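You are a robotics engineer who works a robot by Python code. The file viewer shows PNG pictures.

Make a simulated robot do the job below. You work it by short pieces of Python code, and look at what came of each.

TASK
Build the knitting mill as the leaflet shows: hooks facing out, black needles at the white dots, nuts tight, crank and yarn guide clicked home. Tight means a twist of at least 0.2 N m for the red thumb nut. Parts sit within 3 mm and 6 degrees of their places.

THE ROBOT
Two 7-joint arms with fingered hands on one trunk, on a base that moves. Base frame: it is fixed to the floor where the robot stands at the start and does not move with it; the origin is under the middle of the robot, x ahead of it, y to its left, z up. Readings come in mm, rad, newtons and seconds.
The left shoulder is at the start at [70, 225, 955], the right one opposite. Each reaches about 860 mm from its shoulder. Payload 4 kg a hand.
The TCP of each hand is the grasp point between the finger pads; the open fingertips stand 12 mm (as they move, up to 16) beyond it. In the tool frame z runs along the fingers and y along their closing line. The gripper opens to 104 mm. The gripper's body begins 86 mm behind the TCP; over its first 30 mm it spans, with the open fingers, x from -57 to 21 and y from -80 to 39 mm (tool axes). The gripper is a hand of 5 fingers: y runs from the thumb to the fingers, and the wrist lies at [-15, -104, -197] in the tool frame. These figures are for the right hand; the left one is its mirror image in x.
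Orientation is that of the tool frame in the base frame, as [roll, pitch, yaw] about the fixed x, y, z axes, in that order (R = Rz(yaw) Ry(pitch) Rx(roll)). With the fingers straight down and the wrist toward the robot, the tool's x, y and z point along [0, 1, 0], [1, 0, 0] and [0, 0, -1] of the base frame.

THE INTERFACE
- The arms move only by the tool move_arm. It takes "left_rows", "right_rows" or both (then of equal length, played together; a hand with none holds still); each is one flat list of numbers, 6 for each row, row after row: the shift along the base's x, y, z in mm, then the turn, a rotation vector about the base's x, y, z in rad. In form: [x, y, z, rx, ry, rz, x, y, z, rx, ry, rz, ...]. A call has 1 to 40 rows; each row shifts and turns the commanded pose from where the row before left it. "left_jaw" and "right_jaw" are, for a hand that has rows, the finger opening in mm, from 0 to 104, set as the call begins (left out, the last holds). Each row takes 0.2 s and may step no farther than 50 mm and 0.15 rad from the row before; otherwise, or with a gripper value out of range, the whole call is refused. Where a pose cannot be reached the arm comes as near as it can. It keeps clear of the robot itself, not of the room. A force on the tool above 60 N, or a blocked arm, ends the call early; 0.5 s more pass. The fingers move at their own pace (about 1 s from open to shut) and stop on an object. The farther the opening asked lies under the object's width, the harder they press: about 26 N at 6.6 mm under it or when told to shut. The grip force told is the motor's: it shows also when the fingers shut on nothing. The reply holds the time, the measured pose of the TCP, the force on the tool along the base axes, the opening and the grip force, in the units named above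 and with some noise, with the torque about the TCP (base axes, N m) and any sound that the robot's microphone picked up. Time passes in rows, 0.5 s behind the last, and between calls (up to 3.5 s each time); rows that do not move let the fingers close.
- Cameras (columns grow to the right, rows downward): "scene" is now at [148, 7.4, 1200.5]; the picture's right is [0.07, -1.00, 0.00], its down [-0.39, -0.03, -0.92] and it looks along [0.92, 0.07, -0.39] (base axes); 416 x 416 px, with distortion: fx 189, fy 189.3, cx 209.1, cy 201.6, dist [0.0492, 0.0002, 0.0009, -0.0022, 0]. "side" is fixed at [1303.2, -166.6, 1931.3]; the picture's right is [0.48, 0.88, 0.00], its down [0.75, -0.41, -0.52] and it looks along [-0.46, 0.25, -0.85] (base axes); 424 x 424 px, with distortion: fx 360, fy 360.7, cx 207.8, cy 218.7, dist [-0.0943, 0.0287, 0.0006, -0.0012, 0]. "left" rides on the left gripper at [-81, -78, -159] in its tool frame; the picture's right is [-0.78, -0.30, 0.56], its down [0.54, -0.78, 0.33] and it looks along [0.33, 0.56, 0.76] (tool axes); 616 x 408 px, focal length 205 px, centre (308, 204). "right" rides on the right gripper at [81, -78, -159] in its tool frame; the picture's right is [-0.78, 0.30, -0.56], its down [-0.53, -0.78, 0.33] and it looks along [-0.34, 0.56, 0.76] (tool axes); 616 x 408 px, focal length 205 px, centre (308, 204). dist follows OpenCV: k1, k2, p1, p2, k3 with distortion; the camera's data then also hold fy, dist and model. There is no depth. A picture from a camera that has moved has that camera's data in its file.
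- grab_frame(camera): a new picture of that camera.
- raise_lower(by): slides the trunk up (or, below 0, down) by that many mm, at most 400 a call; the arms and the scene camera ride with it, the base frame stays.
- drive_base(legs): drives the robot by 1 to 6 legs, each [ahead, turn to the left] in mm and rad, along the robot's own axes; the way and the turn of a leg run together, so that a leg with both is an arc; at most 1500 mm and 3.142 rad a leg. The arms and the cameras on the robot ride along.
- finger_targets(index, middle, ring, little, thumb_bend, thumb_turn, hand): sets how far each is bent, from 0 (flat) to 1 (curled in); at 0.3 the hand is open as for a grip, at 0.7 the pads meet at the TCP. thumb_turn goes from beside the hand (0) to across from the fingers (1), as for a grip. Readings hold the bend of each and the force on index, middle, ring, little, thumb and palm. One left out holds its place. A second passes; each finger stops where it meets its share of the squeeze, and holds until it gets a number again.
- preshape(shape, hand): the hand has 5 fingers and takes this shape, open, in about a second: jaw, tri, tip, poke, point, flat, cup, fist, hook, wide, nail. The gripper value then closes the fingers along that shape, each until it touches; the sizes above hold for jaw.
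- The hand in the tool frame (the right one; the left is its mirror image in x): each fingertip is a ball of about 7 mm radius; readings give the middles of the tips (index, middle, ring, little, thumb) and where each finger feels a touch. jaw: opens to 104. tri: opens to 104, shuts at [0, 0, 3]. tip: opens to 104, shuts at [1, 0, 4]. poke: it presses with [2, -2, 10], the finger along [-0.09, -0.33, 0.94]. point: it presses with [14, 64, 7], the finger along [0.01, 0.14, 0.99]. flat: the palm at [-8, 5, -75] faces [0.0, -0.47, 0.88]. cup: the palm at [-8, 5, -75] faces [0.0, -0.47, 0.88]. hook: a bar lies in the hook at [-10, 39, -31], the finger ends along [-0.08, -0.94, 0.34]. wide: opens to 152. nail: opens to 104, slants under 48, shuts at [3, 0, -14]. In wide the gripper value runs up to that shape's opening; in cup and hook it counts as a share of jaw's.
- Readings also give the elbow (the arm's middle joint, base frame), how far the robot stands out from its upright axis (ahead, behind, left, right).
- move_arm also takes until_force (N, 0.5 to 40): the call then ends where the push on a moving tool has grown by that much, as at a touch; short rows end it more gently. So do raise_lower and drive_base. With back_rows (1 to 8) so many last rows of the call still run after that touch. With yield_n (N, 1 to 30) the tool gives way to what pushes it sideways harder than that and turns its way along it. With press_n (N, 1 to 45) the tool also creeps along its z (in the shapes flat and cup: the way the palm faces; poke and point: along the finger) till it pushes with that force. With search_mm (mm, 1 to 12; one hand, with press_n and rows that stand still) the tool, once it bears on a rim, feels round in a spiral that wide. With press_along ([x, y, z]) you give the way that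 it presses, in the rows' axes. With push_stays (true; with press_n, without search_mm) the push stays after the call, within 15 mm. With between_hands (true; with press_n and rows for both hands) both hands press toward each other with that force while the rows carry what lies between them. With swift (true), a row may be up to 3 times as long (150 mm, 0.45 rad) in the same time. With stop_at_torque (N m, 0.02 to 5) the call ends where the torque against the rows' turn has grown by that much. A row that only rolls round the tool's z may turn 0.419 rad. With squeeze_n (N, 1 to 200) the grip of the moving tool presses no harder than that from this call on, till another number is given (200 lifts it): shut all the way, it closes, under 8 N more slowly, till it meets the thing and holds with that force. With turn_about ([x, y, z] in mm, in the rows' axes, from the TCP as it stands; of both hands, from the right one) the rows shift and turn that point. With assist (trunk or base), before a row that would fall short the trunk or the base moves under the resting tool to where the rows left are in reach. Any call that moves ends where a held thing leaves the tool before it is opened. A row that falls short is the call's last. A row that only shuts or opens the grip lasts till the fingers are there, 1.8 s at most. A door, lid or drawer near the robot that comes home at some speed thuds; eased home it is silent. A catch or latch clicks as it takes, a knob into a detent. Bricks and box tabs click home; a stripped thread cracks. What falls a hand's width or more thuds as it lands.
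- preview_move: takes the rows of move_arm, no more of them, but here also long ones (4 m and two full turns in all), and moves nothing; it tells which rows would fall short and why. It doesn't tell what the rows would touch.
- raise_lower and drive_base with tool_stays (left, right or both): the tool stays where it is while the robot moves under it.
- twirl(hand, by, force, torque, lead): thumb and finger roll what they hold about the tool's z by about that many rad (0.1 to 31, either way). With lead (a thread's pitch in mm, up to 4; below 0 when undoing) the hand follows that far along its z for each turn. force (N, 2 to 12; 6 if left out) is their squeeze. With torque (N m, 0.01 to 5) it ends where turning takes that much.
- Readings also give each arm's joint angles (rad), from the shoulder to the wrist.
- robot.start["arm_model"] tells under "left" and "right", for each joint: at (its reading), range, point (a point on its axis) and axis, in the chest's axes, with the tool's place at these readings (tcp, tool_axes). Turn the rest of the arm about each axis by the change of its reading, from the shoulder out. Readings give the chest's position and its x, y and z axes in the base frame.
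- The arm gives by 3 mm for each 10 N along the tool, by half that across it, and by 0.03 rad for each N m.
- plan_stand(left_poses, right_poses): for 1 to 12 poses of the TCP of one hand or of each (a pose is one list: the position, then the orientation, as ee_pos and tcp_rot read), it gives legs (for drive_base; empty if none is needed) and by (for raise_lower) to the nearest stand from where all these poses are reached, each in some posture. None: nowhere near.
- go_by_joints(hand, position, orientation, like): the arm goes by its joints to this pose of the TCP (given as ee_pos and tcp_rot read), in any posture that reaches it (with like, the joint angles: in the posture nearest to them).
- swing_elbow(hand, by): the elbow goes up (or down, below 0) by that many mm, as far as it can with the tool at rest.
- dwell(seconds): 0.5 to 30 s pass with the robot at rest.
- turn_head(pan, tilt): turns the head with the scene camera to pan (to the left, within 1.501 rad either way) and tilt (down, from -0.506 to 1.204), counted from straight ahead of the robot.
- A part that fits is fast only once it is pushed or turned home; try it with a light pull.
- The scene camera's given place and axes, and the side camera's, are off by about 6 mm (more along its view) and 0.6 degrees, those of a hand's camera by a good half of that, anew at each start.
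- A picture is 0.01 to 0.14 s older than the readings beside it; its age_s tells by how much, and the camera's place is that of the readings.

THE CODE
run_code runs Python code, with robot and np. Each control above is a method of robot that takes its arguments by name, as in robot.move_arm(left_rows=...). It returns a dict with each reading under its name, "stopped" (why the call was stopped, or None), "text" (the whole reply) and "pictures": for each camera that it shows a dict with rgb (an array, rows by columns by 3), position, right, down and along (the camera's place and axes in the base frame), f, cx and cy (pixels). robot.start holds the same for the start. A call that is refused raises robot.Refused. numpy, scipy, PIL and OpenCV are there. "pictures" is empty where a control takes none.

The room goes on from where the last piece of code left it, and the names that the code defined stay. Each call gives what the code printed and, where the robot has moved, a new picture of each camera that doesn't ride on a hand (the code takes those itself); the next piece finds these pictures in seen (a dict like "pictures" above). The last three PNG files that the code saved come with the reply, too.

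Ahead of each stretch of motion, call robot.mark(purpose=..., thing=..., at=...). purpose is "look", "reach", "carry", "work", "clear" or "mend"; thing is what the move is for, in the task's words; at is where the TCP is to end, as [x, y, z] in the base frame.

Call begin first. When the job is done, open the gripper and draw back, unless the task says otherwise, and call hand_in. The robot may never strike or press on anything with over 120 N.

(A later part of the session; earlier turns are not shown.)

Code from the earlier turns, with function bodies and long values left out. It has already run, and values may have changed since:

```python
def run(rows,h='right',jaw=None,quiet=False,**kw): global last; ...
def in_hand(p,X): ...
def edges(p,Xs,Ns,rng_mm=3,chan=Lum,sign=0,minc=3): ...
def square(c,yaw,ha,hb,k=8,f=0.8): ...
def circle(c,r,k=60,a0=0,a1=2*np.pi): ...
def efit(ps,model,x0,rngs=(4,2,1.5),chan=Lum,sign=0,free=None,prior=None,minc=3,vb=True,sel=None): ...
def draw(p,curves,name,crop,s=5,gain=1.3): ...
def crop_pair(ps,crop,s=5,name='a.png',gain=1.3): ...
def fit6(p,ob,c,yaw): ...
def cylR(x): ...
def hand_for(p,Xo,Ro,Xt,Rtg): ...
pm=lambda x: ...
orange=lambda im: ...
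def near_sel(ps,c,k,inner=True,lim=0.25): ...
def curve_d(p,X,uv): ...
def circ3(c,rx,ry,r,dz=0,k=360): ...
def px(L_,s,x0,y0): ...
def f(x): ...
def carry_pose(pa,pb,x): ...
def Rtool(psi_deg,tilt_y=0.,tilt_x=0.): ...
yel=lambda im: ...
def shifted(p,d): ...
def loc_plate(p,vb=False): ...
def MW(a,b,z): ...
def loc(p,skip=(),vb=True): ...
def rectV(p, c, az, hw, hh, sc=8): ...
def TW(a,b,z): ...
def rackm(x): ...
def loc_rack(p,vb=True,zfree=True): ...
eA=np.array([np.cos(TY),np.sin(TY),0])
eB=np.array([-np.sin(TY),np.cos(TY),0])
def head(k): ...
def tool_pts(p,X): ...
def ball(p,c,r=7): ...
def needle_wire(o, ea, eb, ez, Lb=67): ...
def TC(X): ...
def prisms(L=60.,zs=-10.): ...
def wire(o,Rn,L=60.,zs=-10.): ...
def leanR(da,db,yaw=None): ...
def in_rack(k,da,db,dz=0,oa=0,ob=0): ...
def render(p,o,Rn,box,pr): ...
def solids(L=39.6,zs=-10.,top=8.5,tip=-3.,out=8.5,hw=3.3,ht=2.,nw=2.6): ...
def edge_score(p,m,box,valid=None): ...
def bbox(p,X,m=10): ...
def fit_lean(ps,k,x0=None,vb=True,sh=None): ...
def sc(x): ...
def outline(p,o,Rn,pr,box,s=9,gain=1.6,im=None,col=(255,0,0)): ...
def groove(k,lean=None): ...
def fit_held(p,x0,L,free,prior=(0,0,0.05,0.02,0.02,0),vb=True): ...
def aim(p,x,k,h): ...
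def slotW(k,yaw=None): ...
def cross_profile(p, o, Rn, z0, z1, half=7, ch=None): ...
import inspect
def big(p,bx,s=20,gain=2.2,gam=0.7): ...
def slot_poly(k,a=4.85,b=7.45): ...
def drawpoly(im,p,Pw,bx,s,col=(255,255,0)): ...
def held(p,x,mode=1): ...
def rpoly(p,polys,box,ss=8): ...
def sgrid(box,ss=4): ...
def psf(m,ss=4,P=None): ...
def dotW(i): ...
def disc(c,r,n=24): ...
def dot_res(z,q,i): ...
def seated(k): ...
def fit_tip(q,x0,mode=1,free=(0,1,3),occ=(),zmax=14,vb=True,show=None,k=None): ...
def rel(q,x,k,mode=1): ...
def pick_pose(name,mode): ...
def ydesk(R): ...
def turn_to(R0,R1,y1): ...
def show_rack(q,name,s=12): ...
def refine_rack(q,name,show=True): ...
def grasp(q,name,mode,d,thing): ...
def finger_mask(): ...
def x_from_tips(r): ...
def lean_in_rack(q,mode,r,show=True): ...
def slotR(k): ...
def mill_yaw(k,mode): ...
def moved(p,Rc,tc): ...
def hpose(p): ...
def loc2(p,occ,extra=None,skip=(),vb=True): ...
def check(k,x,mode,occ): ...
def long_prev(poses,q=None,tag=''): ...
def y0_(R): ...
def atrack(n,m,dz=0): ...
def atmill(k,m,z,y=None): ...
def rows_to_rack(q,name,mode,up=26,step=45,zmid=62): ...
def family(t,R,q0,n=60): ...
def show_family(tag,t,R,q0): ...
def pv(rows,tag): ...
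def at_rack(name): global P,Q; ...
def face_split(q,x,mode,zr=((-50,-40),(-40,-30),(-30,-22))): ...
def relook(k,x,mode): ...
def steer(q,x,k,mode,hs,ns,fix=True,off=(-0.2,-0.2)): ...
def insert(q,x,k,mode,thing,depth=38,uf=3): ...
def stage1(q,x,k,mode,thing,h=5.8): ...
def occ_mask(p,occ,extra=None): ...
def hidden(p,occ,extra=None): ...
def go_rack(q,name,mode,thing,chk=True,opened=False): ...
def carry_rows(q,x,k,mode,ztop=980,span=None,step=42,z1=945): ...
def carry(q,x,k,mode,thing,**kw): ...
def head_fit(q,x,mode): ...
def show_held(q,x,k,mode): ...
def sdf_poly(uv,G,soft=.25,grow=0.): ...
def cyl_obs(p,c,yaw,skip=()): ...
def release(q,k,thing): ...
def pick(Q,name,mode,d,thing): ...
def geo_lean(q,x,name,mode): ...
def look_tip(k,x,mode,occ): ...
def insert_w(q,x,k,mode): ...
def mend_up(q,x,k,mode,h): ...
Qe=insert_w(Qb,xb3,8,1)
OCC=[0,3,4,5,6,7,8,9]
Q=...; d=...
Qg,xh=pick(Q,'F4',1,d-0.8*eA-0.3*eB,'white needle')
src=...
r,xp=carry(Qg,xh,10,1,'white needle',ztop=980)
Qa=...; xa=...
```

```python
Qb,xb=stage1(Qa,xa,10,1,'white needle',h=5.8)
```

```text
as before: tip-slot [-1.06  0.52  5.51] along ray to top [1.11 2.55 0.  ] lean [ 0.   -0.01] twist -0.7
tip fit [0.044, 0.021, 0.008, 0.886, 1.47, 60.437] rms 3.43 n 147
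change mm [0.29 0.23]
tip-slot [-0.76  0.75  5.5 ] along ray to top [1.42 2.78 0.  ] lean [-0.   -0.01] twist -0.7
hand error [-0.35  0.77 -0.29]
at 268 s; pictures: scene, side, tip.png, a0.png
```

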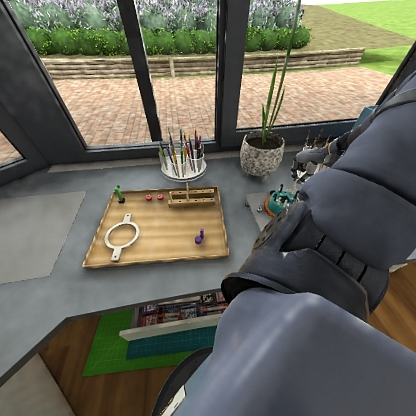

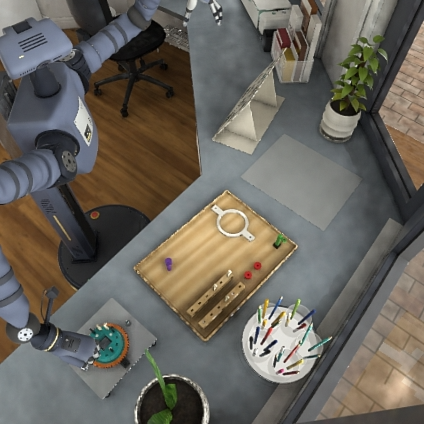

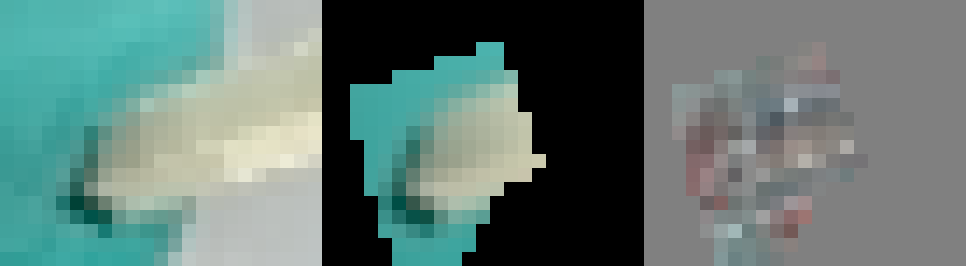

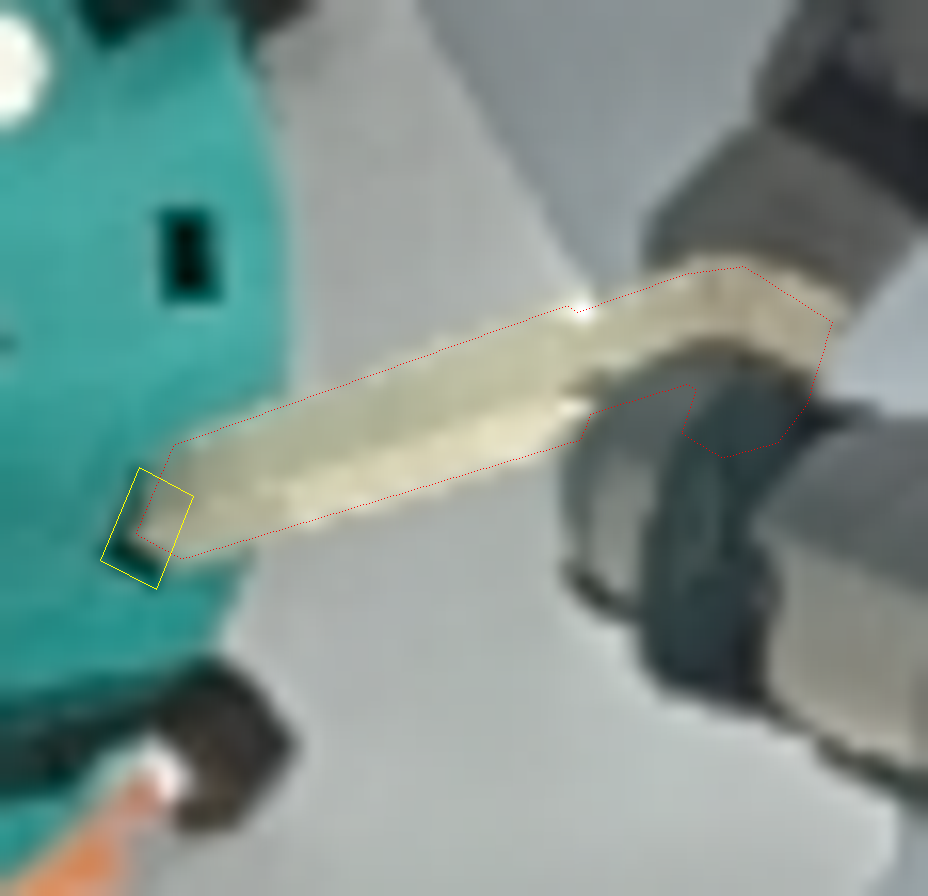

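```python
def insert_w(q,x,k,mode,keep=0.35):
    o,Rn=held(q,x,mode);e=((o-x[5]*Rn[:,2]-slotW(k))@slotR(k));depth=18.5-(60.5-x[5])
    off=(e[0]*keep*mode-0.1,e[1]*keep*mode-0.1);h0=min(5,e[2]-.3)
    rows,tg=steer(q,x,k,mode,[h0,1,-4,-depth],[2,2,2,3],fix=False,off=off)
    robot.mark(purpose='carry',thing='white needle',at=tg.round().tolist())
    r=run(rows,until_force=3,quiet=True);print('t',r['time_s'],'F',r['right_ft_force'])
    return check(k,x,mode,OCC)
Qe=insert_w(Qb,xb,10,1)
```

```text
t 270.0 F [1.3, -0.1, 0.6]
cyl [ 944.7 -319.8  855.3] UV [ 765.13 -639.78  855.3 ] yaw 0.85 n 6 med res 0.1 max 0.19
tip-slot [ -0.19  -0.36 -18.26] along ray to top [-7.44 -7.11  0.  ] lean [ 0.   -0.01] twist -0.7
tips [1.4, 6.4, 3.3] [1.0, -9.1, 1.8] [6.4, 0.0, 0.0, 0.0, 6.2, 0.1]
at 270 s; pictures: scene, side, a0.png
```

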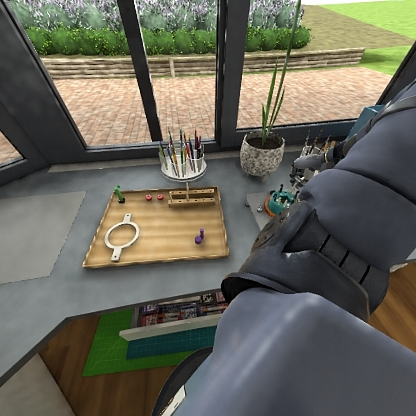

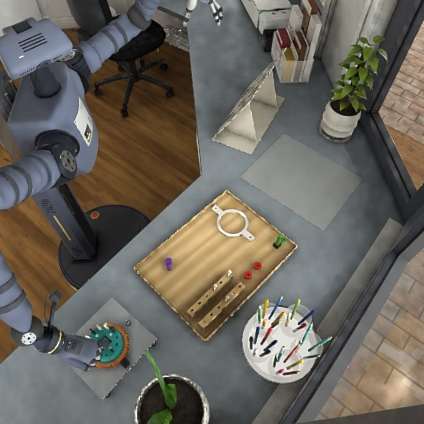

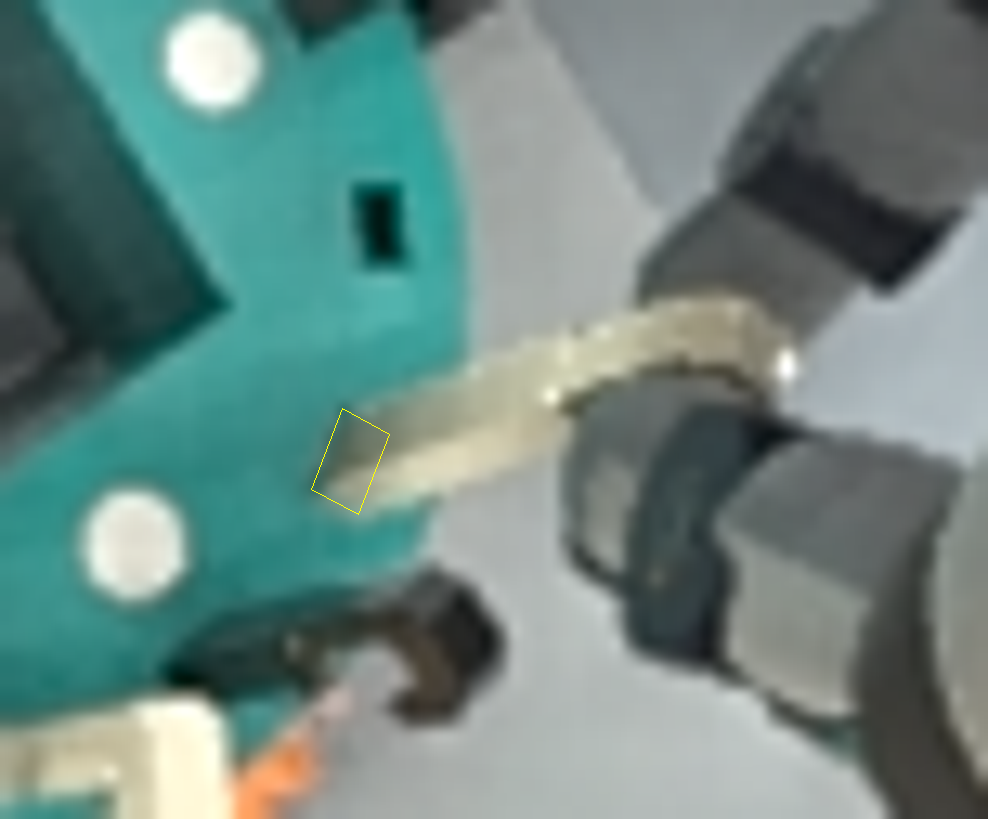

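```python
release(Qe,10,'white needle');OCC=[0,3,4,5,6,7,8,9,10]
for nm in ('F3','B3'):
    rows,hov=rows_to_rack(Qe,nm,1);pv(rows+[[0,0,-9,0,0,0]]*2,nm)
```

```text
F [0.0, 0.2, 0.3] [0.0, 0.0, 0.0, 0.0, 0.1, 0.1]
F3 14 every row is in reach
B3 14 every row is in reach
at 271 s; pictures: scene, side, a0.png
```

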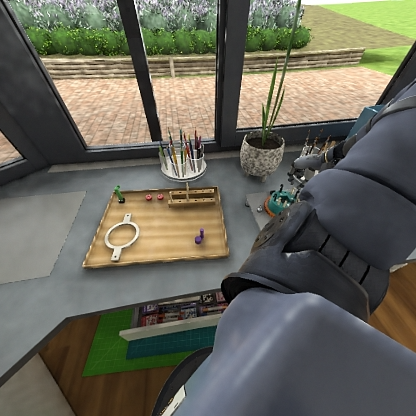

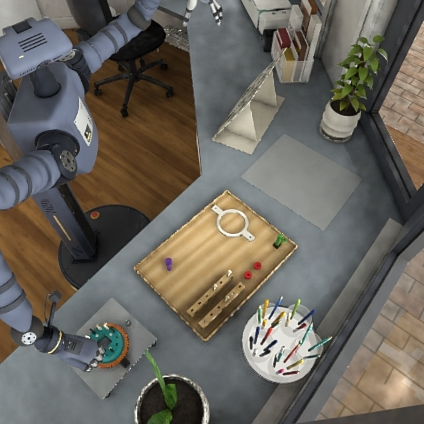

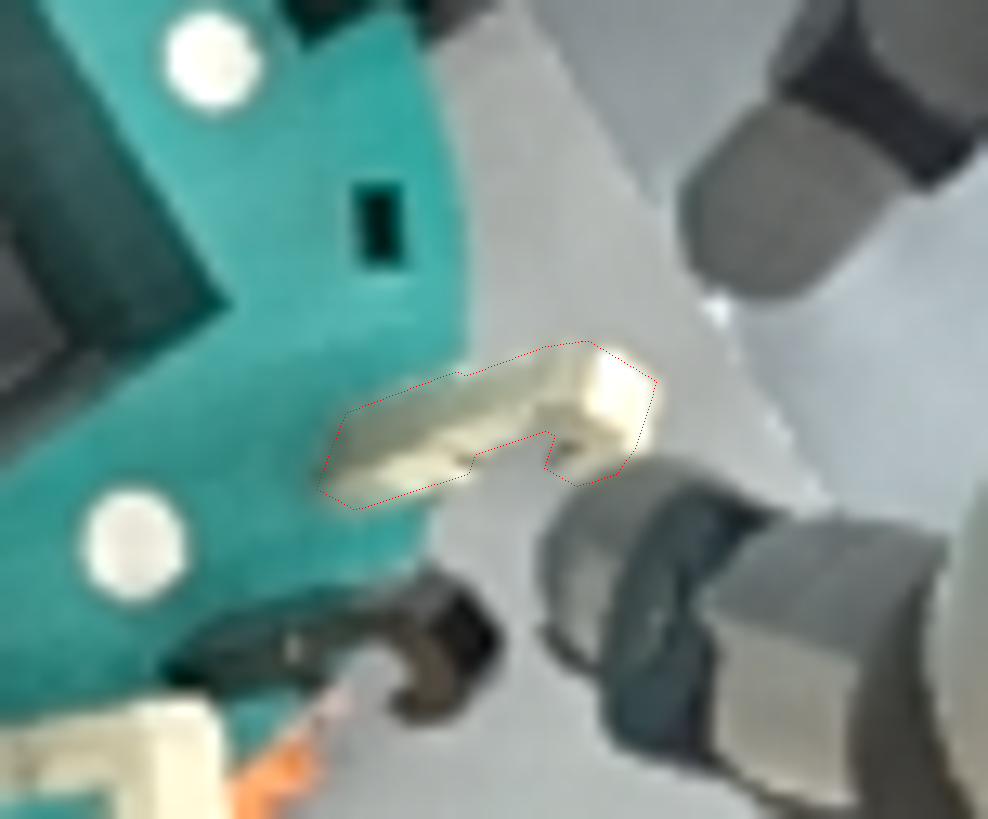

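```python
r=go_rack(Qe,'F3',1,'white needle',opened=True)
if r is not None: Q,d=at_rack('F3')
```

```text
14 rows: every row is in reach
t=274.2 stopped=None
 right: pos [934.7  62.8 843.3] rot [-3.13, -0.001, -2.84] F [-0.6 -0.4  1.1] T [0.01 0.01 0.  ] gap 13.3 grip 0.1 ff [0.0, 0.0, 0.1, 0.0, 0.1, 0.0] q [-0.9   2.27 -0.15  1.41  0.49  0.64  1.21] elbow [ 829.1 -177.3 1271.2]
  > right joints allow a turn about the tool's z of: [2.793, -0.524]
  n [173] med 0.08 inl 167
  rack shift [-0.65 -0.95  0.58] yaw -0.02
needle fit [0.11 0.06 0.02 0.15] head off a,b 0.13 0.19 score 0.587
hover [933.5  61.7 845.5]
at 274 s; pictures: scene, side, a0.png
```

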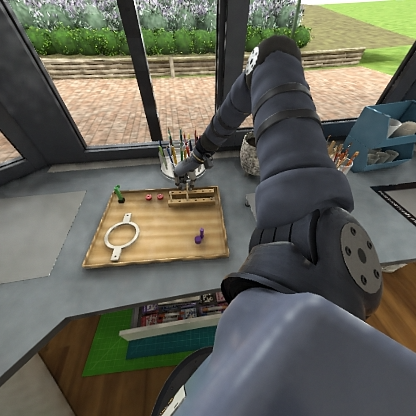

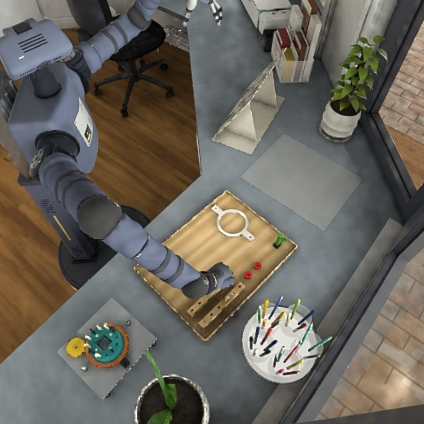

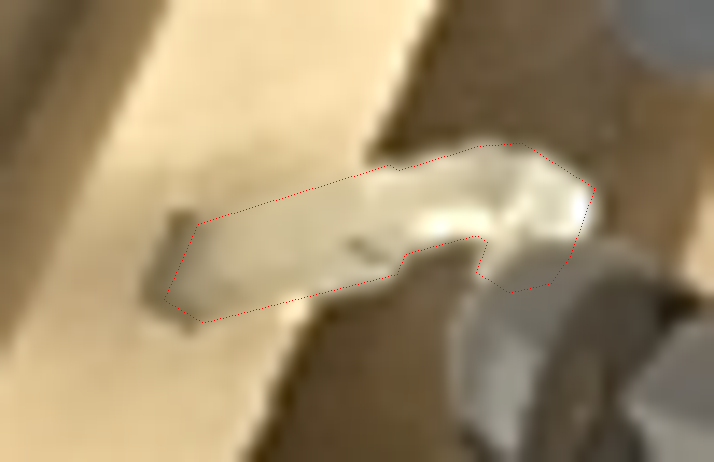

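```python
Qg,xh=pick(Q,'F3',1,d-0.6*eA-0.3*eB,'white needle')
for kw in [dict(ztop=980)]:
    pv(carry_rows(Qg,xh,11,1,**kw)[0]+[[0,0,-30,0,0,0]],str(kw))
```

```text
t 277.4 gap 3.6 ff [6.0, 0.1, 0.1, 0.1, 6.0, 0.1] tips [2.2, 8.7, 4.6] [1.0, -7.1, 3.1] touch [1.4, 3.5, 3.6] [0.7, -2.3, 3.1] F [-0.4, -0.1, 0.2]
at [ 0.51 -0.    0.44]
in hand [0.038, 0.036, 0.02, 0.75, 3.75, 60.435]
{'ztop': 980} 18 every row is in reach
at 277 s; pictures: scene, side, a0.png
```

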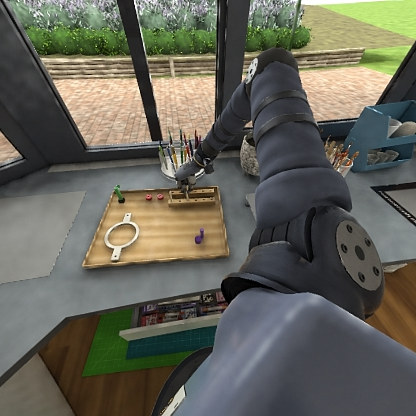

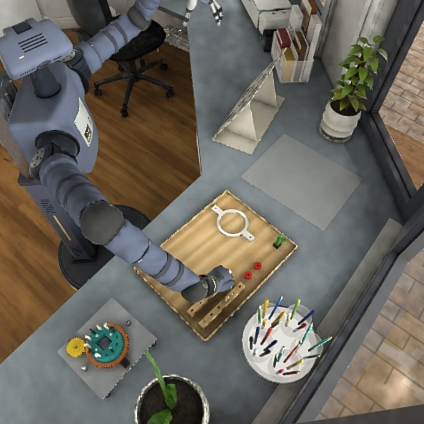

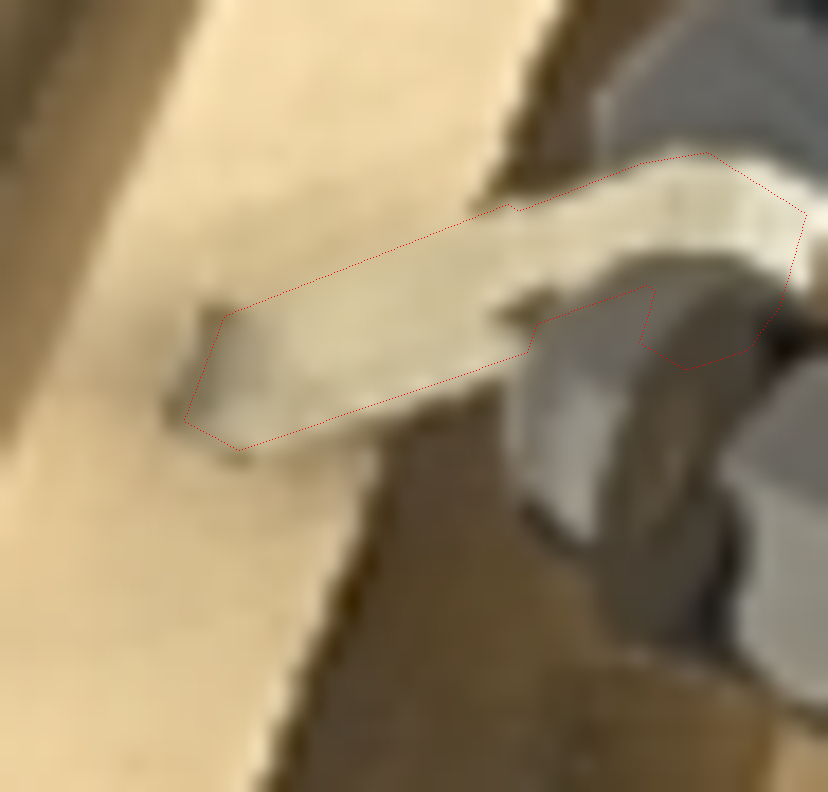

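```python
r,xp=carry(Qg,xh,11,1,'white needle',ztop=980)
if r is not None: Qa,xa=look_tip(11,xp,1,OCC)
```

```text
18 rows: every row is in reach
t=281.4 stopped=None
 right: pos [ 990.1 -325.3  932.1] rot [3.075, 0.019, 2.983] F [-0.2 -0.1  0.1] T [ 0.02  0.02 -0.01] gap 3.6 grip 7.3 ff [6.0, 0.0, 0.0, 0.1, 5.9, 0.1] q [ 0.28  2.21 -1.62  1.46  0.55  1.    0.95] elbow [ 756.2 -396.5 1330.1]
  > right joints allow a turn about the tool's z of: [3.84, -6.283]
cyl [ 944.7 -319.8  855.3] UV [ 765.12 -639.78  855.3 ] yaw 0.85 n 5 med res 0.06 max 0.14
head shift 0.5 [0.032, 0.043, 0.02, 0.387, 3.406, 60.435]
tip fit [0.032, 0.044, 0.011, 0.387, 3.406, 60.435] rms 5.89 n 137
tips [2.2, 8.7, 4.6] [1.0, -7.1, 3.1] [6.0, 0.0, 0.0, 0.1, 5.9, 0.1]
tip-slot [-1.76  2.43 11.69] along ray to top [2.64 7.2  0.  ] lean [ 0.01 -0.03] twist -0.8
at 281 s; pictures: scene, side, tip.png, a0.png
```

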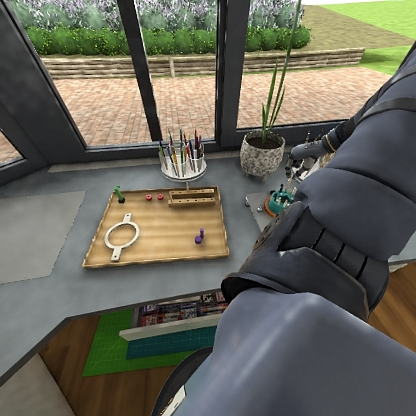

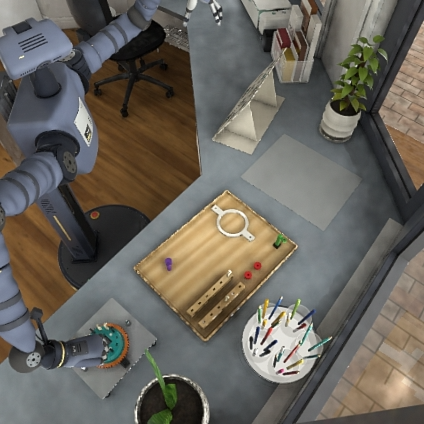

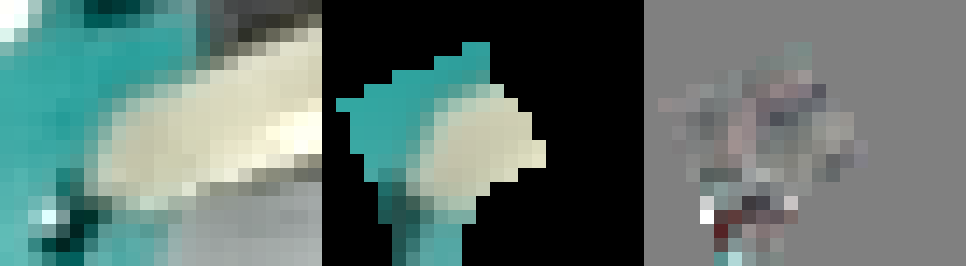

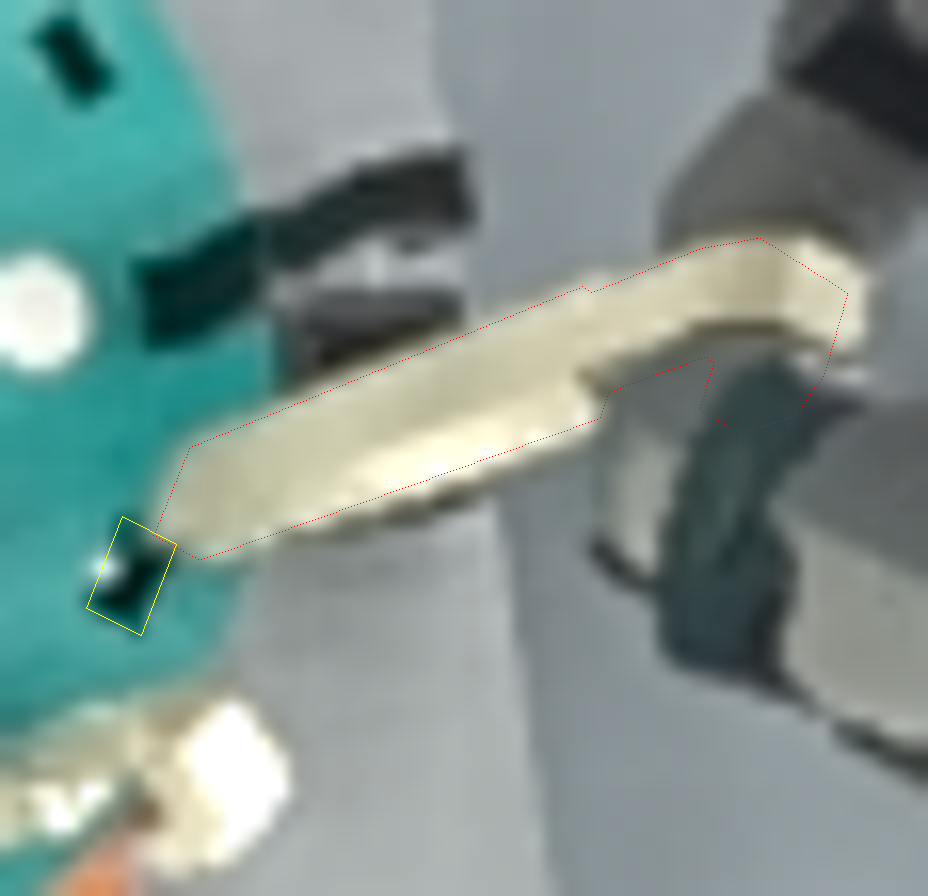

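```python
Qb,xb=stage1(Qa,xa,11,1,'white needle',h=5.8)
```

```text
as before: tip-slot [ 0.42 -0.37  6.76] along ray to top [2.98 2.38 0.  ] lean [ 0.01 -0.03] twist -0.9
tip fit [0.032, 0.029, 0.011, 0.387, 3.406, 60.435] rms 4.0 n 139
change mm [0.03 0.89]
tip-slot [0.47 0.54 6.78] along ray to top [3.04 3.33 0.  ] lean [ 0.01 -0.04] twist -0.9
hand error [ 0.49 -0.22  0.97]
at 282 s; pictures: scene, side, tip.png, a0.png
```

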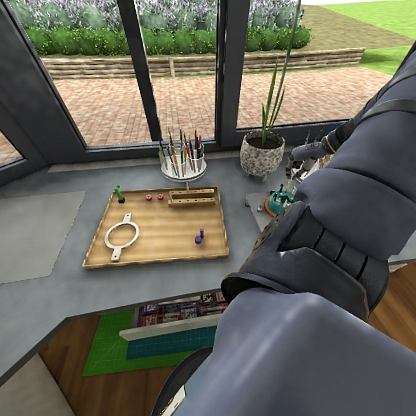

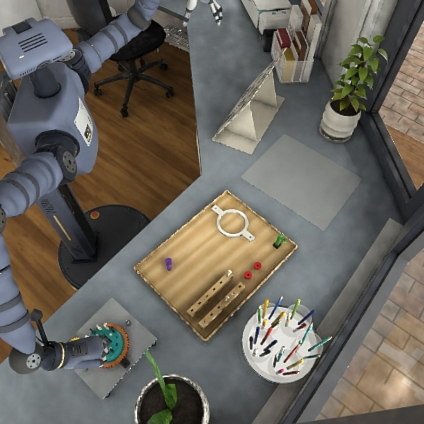

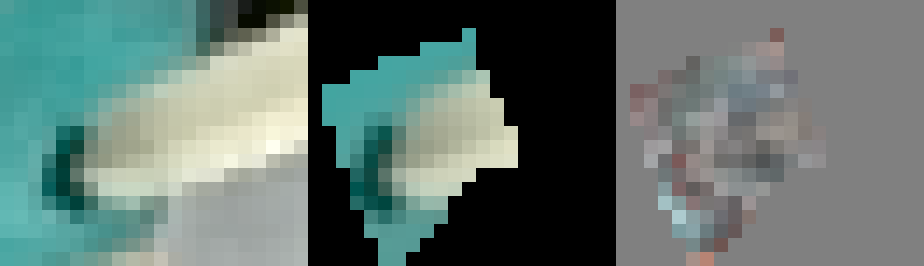

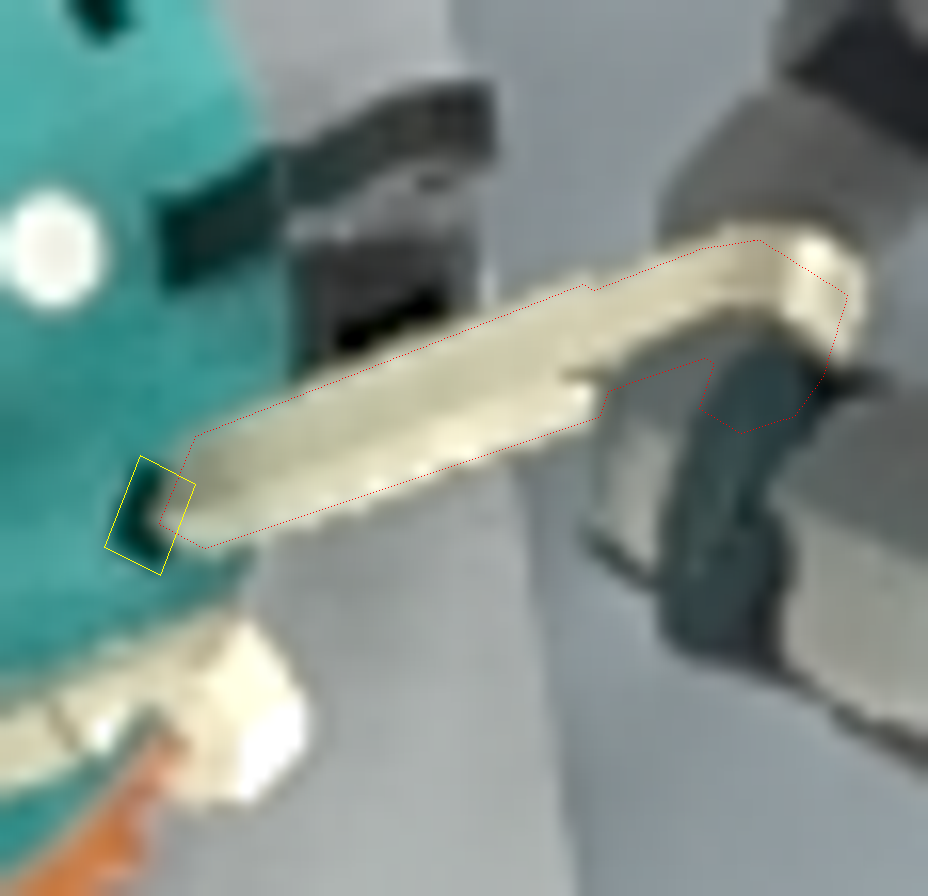

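```python
Qe=insert_w(Qb,xb,11,1)
```

```text
t 284.4 F [0.6, 0.2, 0.0]
cyl [ 944.7 -319.8  855.3] UV [ 765.12 -639.78  855.3 ] yaw 0.85 n 5 med res 0.03 max 0.15
tip-slot [ -0.44   0.14 -18.37] along ray to top [-7.39 -7.37  0.  ] lean [ 0.01 -0.04] twist -1.0
tips [2.2, 8.7, 4.6] [0.5, -7.1, 3.2] [6.4, 0.1, 0.0, 0.1, 6.4, 0.0]
at 284 s; pictures: scene, side, a0.png
```

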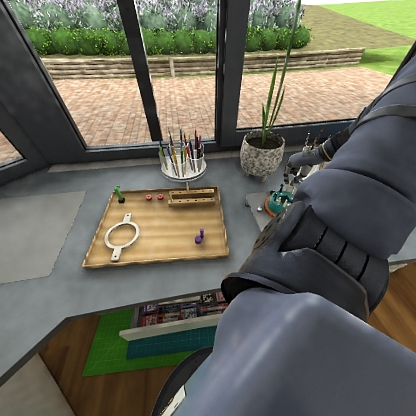

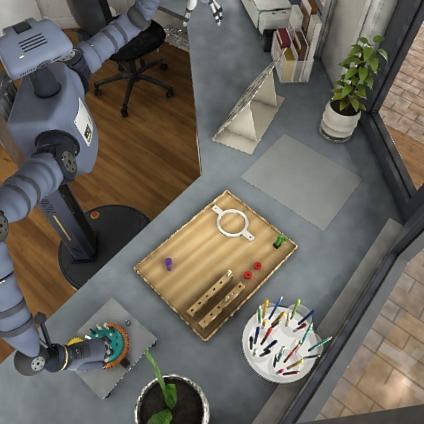

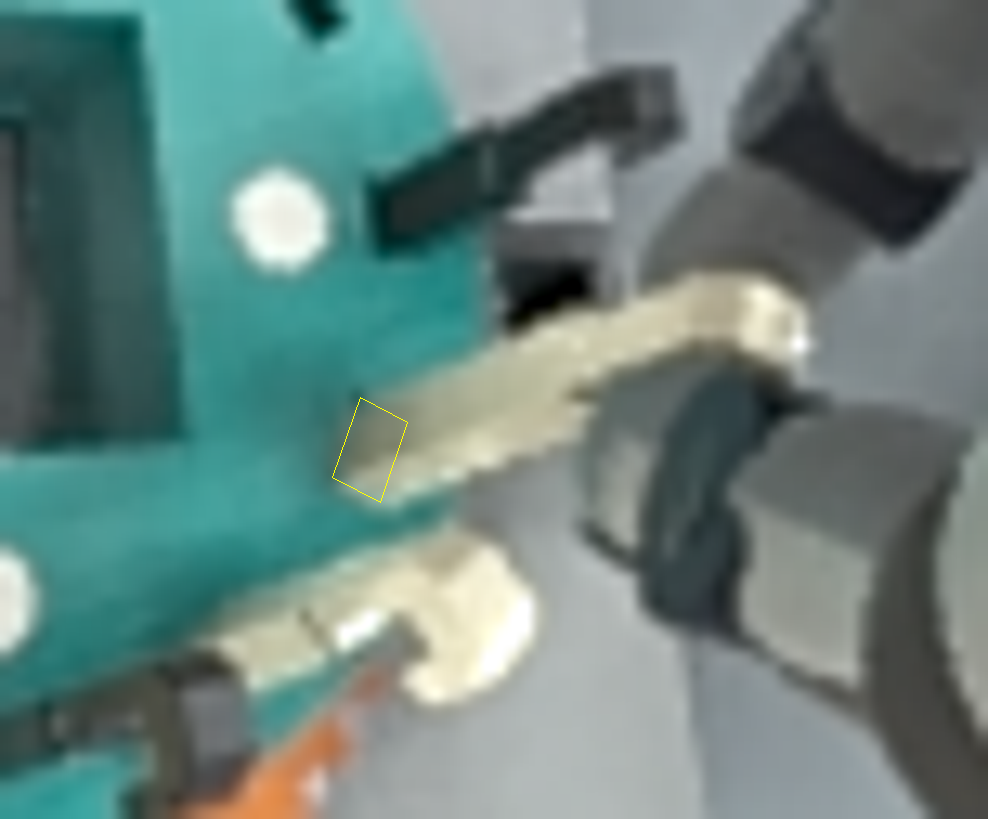

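```python
release(Qe,11,'white needle');OCC=[0,3,4,5,6,7,8,9,10,11]
for nm in ('B3','F1'):
    rows,hov=rows_to_rack(Qe,nm,1);pv(rows+[[0,0,-9,0,0,0]]*2,nm)
```

```text
F [0.7, 0.7, -0.3] [0.1, 0.1, 0.0, 0.1, 0.1, 0.0]
B3 14 every row is in reach
F1 15 every row is in reach
at 286 s; pictures: scene, side, a0.png
```

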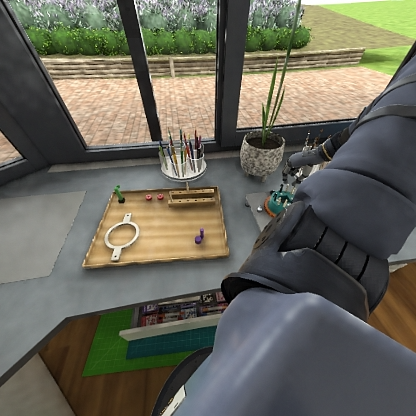

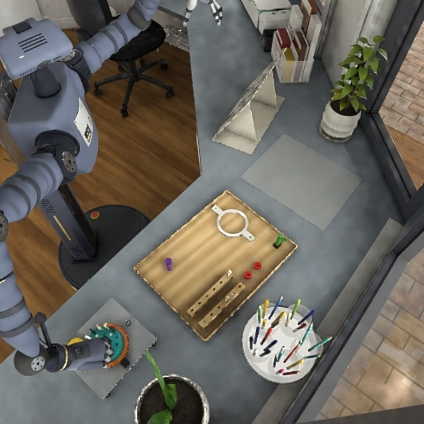

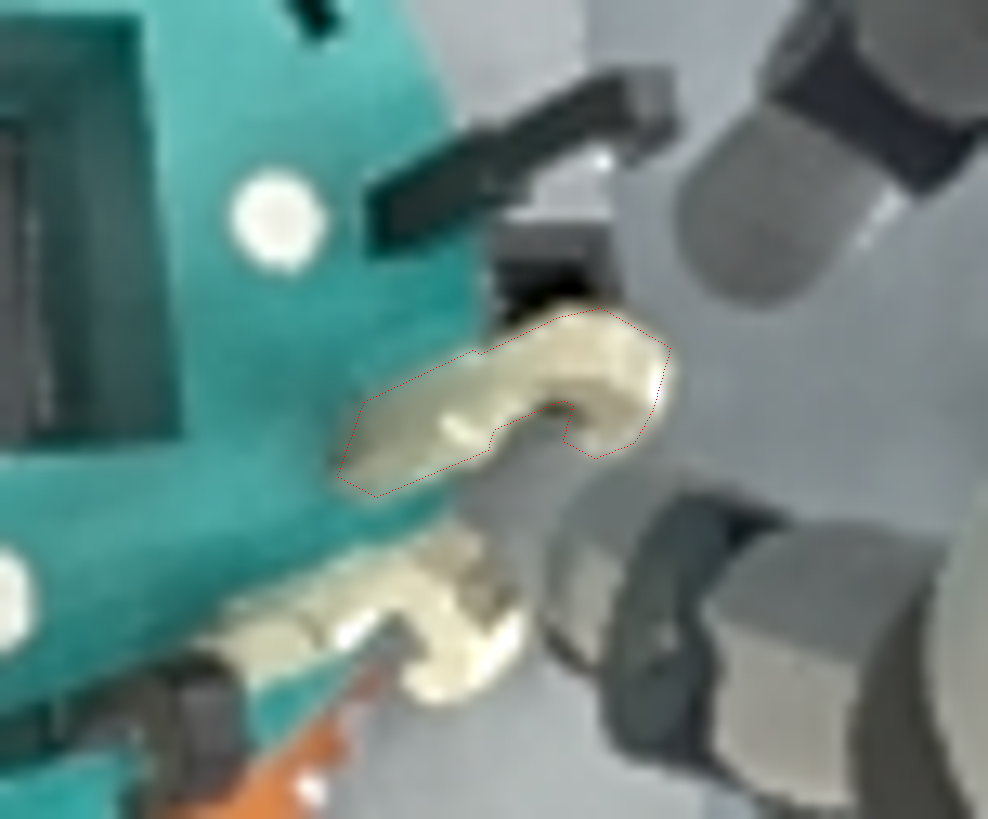

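```python
r=go_rack(Qe,'B3',1,'white needle',opened=True)
if r is not None: Q,d=at_rack('B3')
```

```text
14 rows: every row is in reach
t=288.8 stopped=None
 right: pos [989.6  76.4 845.4] rot [3.141, -0.006, -2.839] F [ 0.  -0.2 -0.4] T [-0.01  0.01  0.  ] gap 13.2 grip 0.0 ff [0.0, 0.1, 0.0, 0.1, 0.0, 0.1] q [-1.1   2.23  0.04  1.08  0.34  0.81  1.35] elbow [ 837.7 -162.6 1232.3]
  > right joints allow a turn about the tool's z of: [2.618, 0.0]
  n [189] med 0.08 inl 186
  rack shift [-1.59 -1.96  0.54] yaw 0.04
needle fit [ 0.13 -0.02 -0.29  0.07] head off a,b -0.1 0.03 score 0.607
hover [987.   77.3 847. ]
at 289 s; pictures: scene, side, a0.png
```

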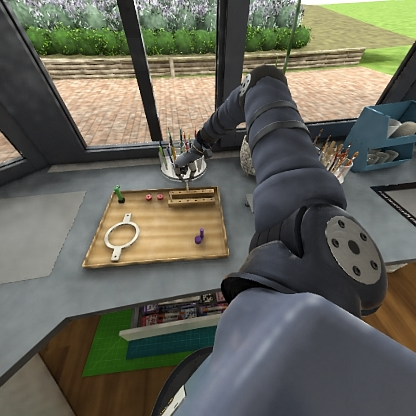

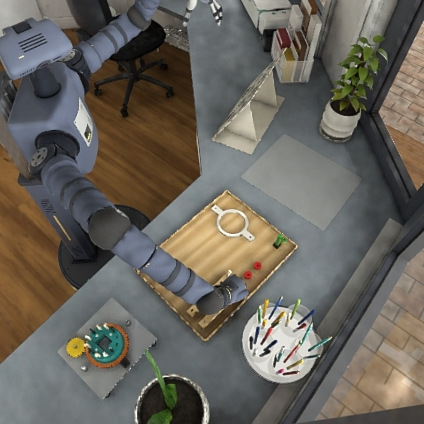

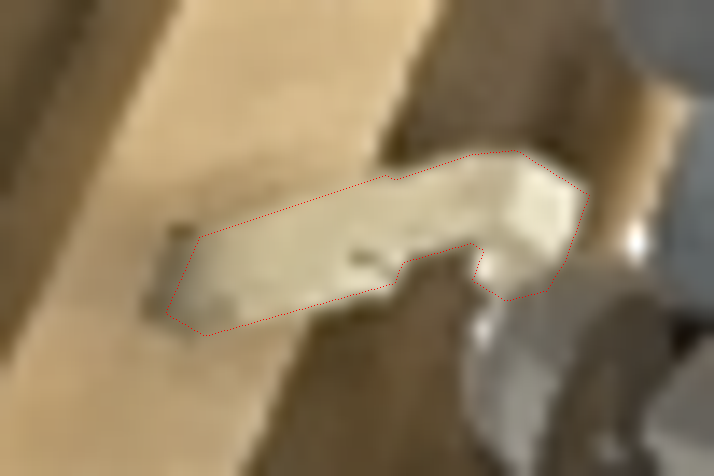

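```python
Qg,xh=pick(Q,'B3',1,d-0.5*eA-0.2*eB,'white needle')
for k in (1,2):
  for kw in [dict(ztop=976),dict(ztop=976,span=(.4,.9))]:
    pv(carry_rows(Qg,xh,k,1,**kw)[0]+[[0,0,-30,0,0,0]],str(k)+str(kw))
```

```text
t 292.1 gap 1.8 ff [5.7, 0.0, 0.0, 0.1, 5.6, 0.0] tips [1.1, 7.6, 4.2] [-0.2, -8.1, 1.5] touch [0.4, 3.4, 3.6] [0.8, -1.7, 3.3] F [-1.0, -0.2, 0.4]
at [-0.93  0.62  1.87]
in hand [0.039, 0.032, 0.02, -0.4, 2.7, 61.555]
1{'ztop': 976} 17 every row is in reach
1{'ztop': 976, 'span': (0.4, 0.9)} 17 every row is in reach
2{'ztop': 976} 17 every row is in reach
2{'ztop': 976, 'span': (0.4, 0.9)} 19 every row is in reach
at 292 s; pictures: scene, side, a0.png
```

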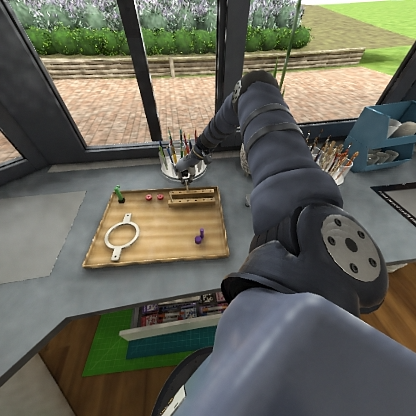

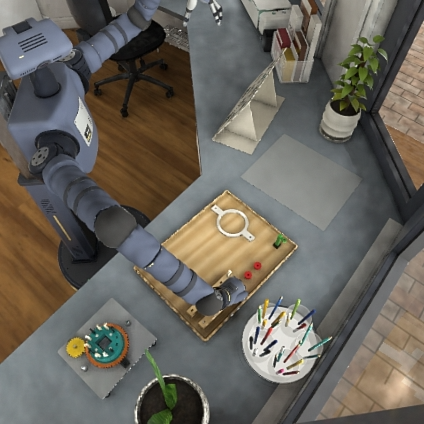

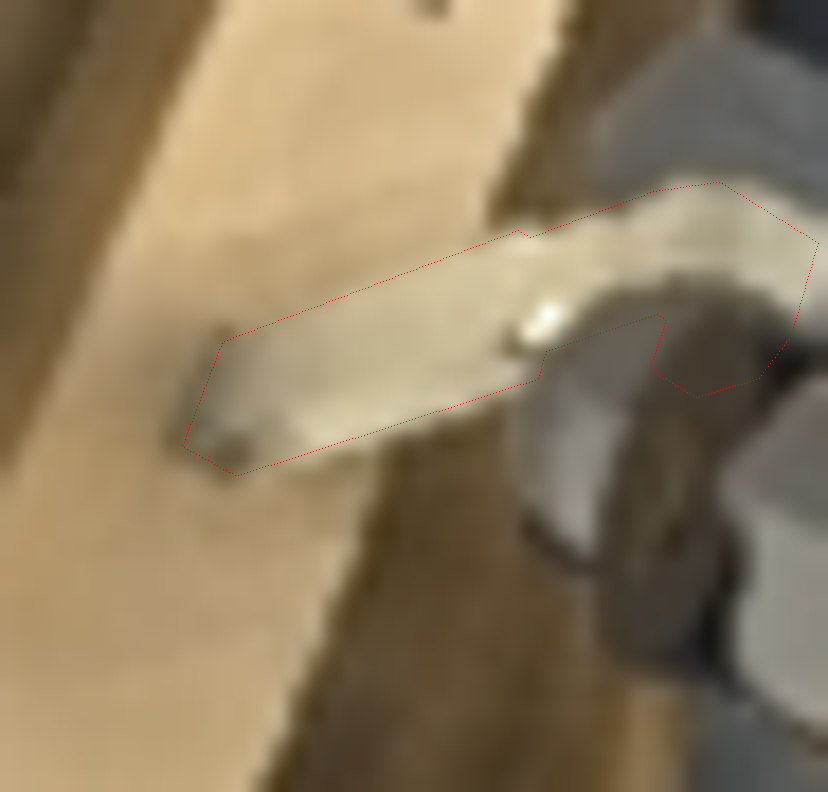

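```python
xh[5]=60.6
r,xp=carry(Qg,xh,2,1,'white needle',ztop=976)
if r is not None: Qa,xa=look_tip(2,xp,1,OCC)
```

```text
17 rows: every row is in reach
t=295.8 stopped=None
 right: pos [ 953.  -277.5  933.8] rot [3.075, 0.015, -1.738] F [-0.6 -0.2 -0.7] T [ 0.03  0.   -0.02] gap 1.2 grip 7.1 ff [5.8, 0.0, 0.0, 0.0, 5.9, 0.0] q [-0.16  2.06 -0.95  1.21 -0.24  1.62  0.28] elbow [ 813.2 -324.8 1294.9]
  > right joints allow a turn about the tool's z of: [2.618, -5.934]
cyl [ 944.7 -319.8  855.3] UV [ 765.12 -639.78  855.3 ] yaw 0.85 n 3 med res 0.01 max 0.01
head shift -0.5 [0.042, 0.047, 0.02, -0.153, 2.36, 60.6]
tip fit [0.042, 0.048, 0.015, -0.153, 2.36, 60.6] rms 4.39 n 149
tips [0.9, 6.2, 3.6] [-0.2, -8.1, 1.5] [5.8, 0.0, 0.0, 0.0, 5.9, 0.0]
tip-slot [-3.5  -1.34 12.92] along ray to top [1.33 3.77 0.  ] lean [ 0.03 -0.02] twist -0.9
at 296 s; pictures: scene, side, tip.png, a0.png
```

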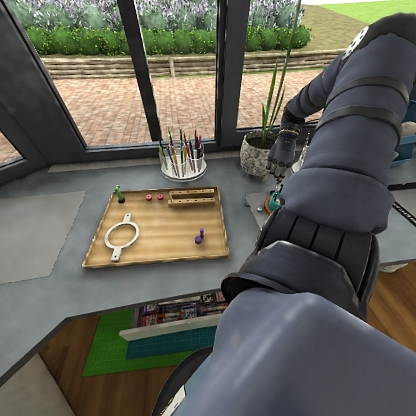

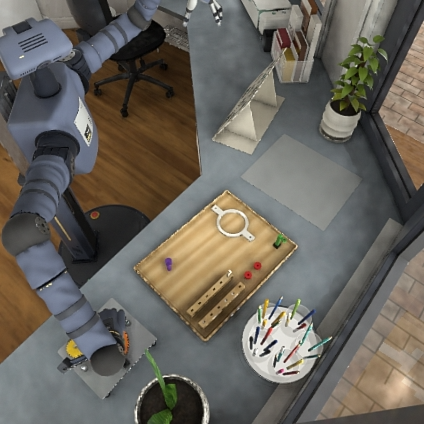

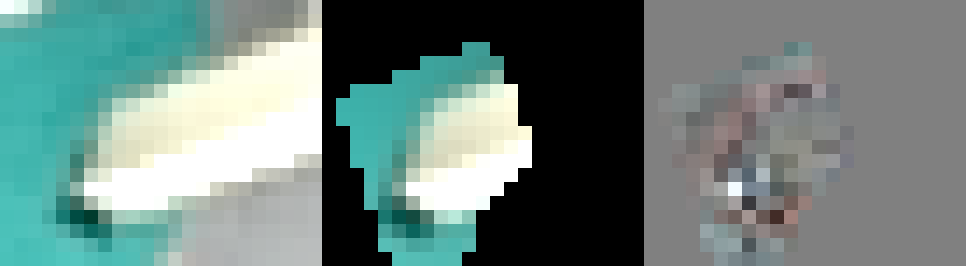

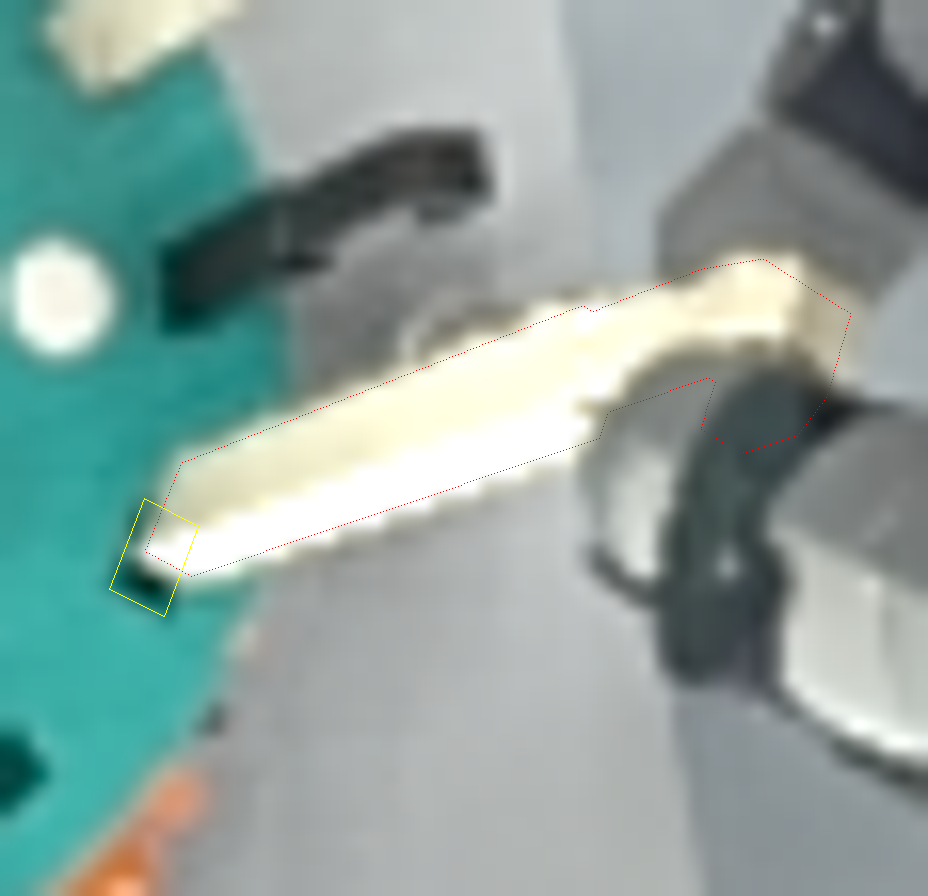

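```python
Qb,xb=stage1(Qa,xa,2,1,'white needle',h=5.8)
```

```text
as before: tip-slot [-0.33 -0.73  7.13] along ray to top [2.33 2.07 0.  ] lean [ 0.03 -0.02] twist -1.0
tip fit [0.041, 0.048, 0.015, -0.153, 2.36, 60.6] rms 5.96 n 144
change mm [0.07 0.  ]
tip-slot [-0.26 -0.73  7.12] along ray to top [2.4  2.07 0.  ] lean [ 0.03 -0.02] twist -1.0
hand error [ 0.49 -0.14  1.32]
at 297 s; pictures: scene, side, tip.png, a0.png
```

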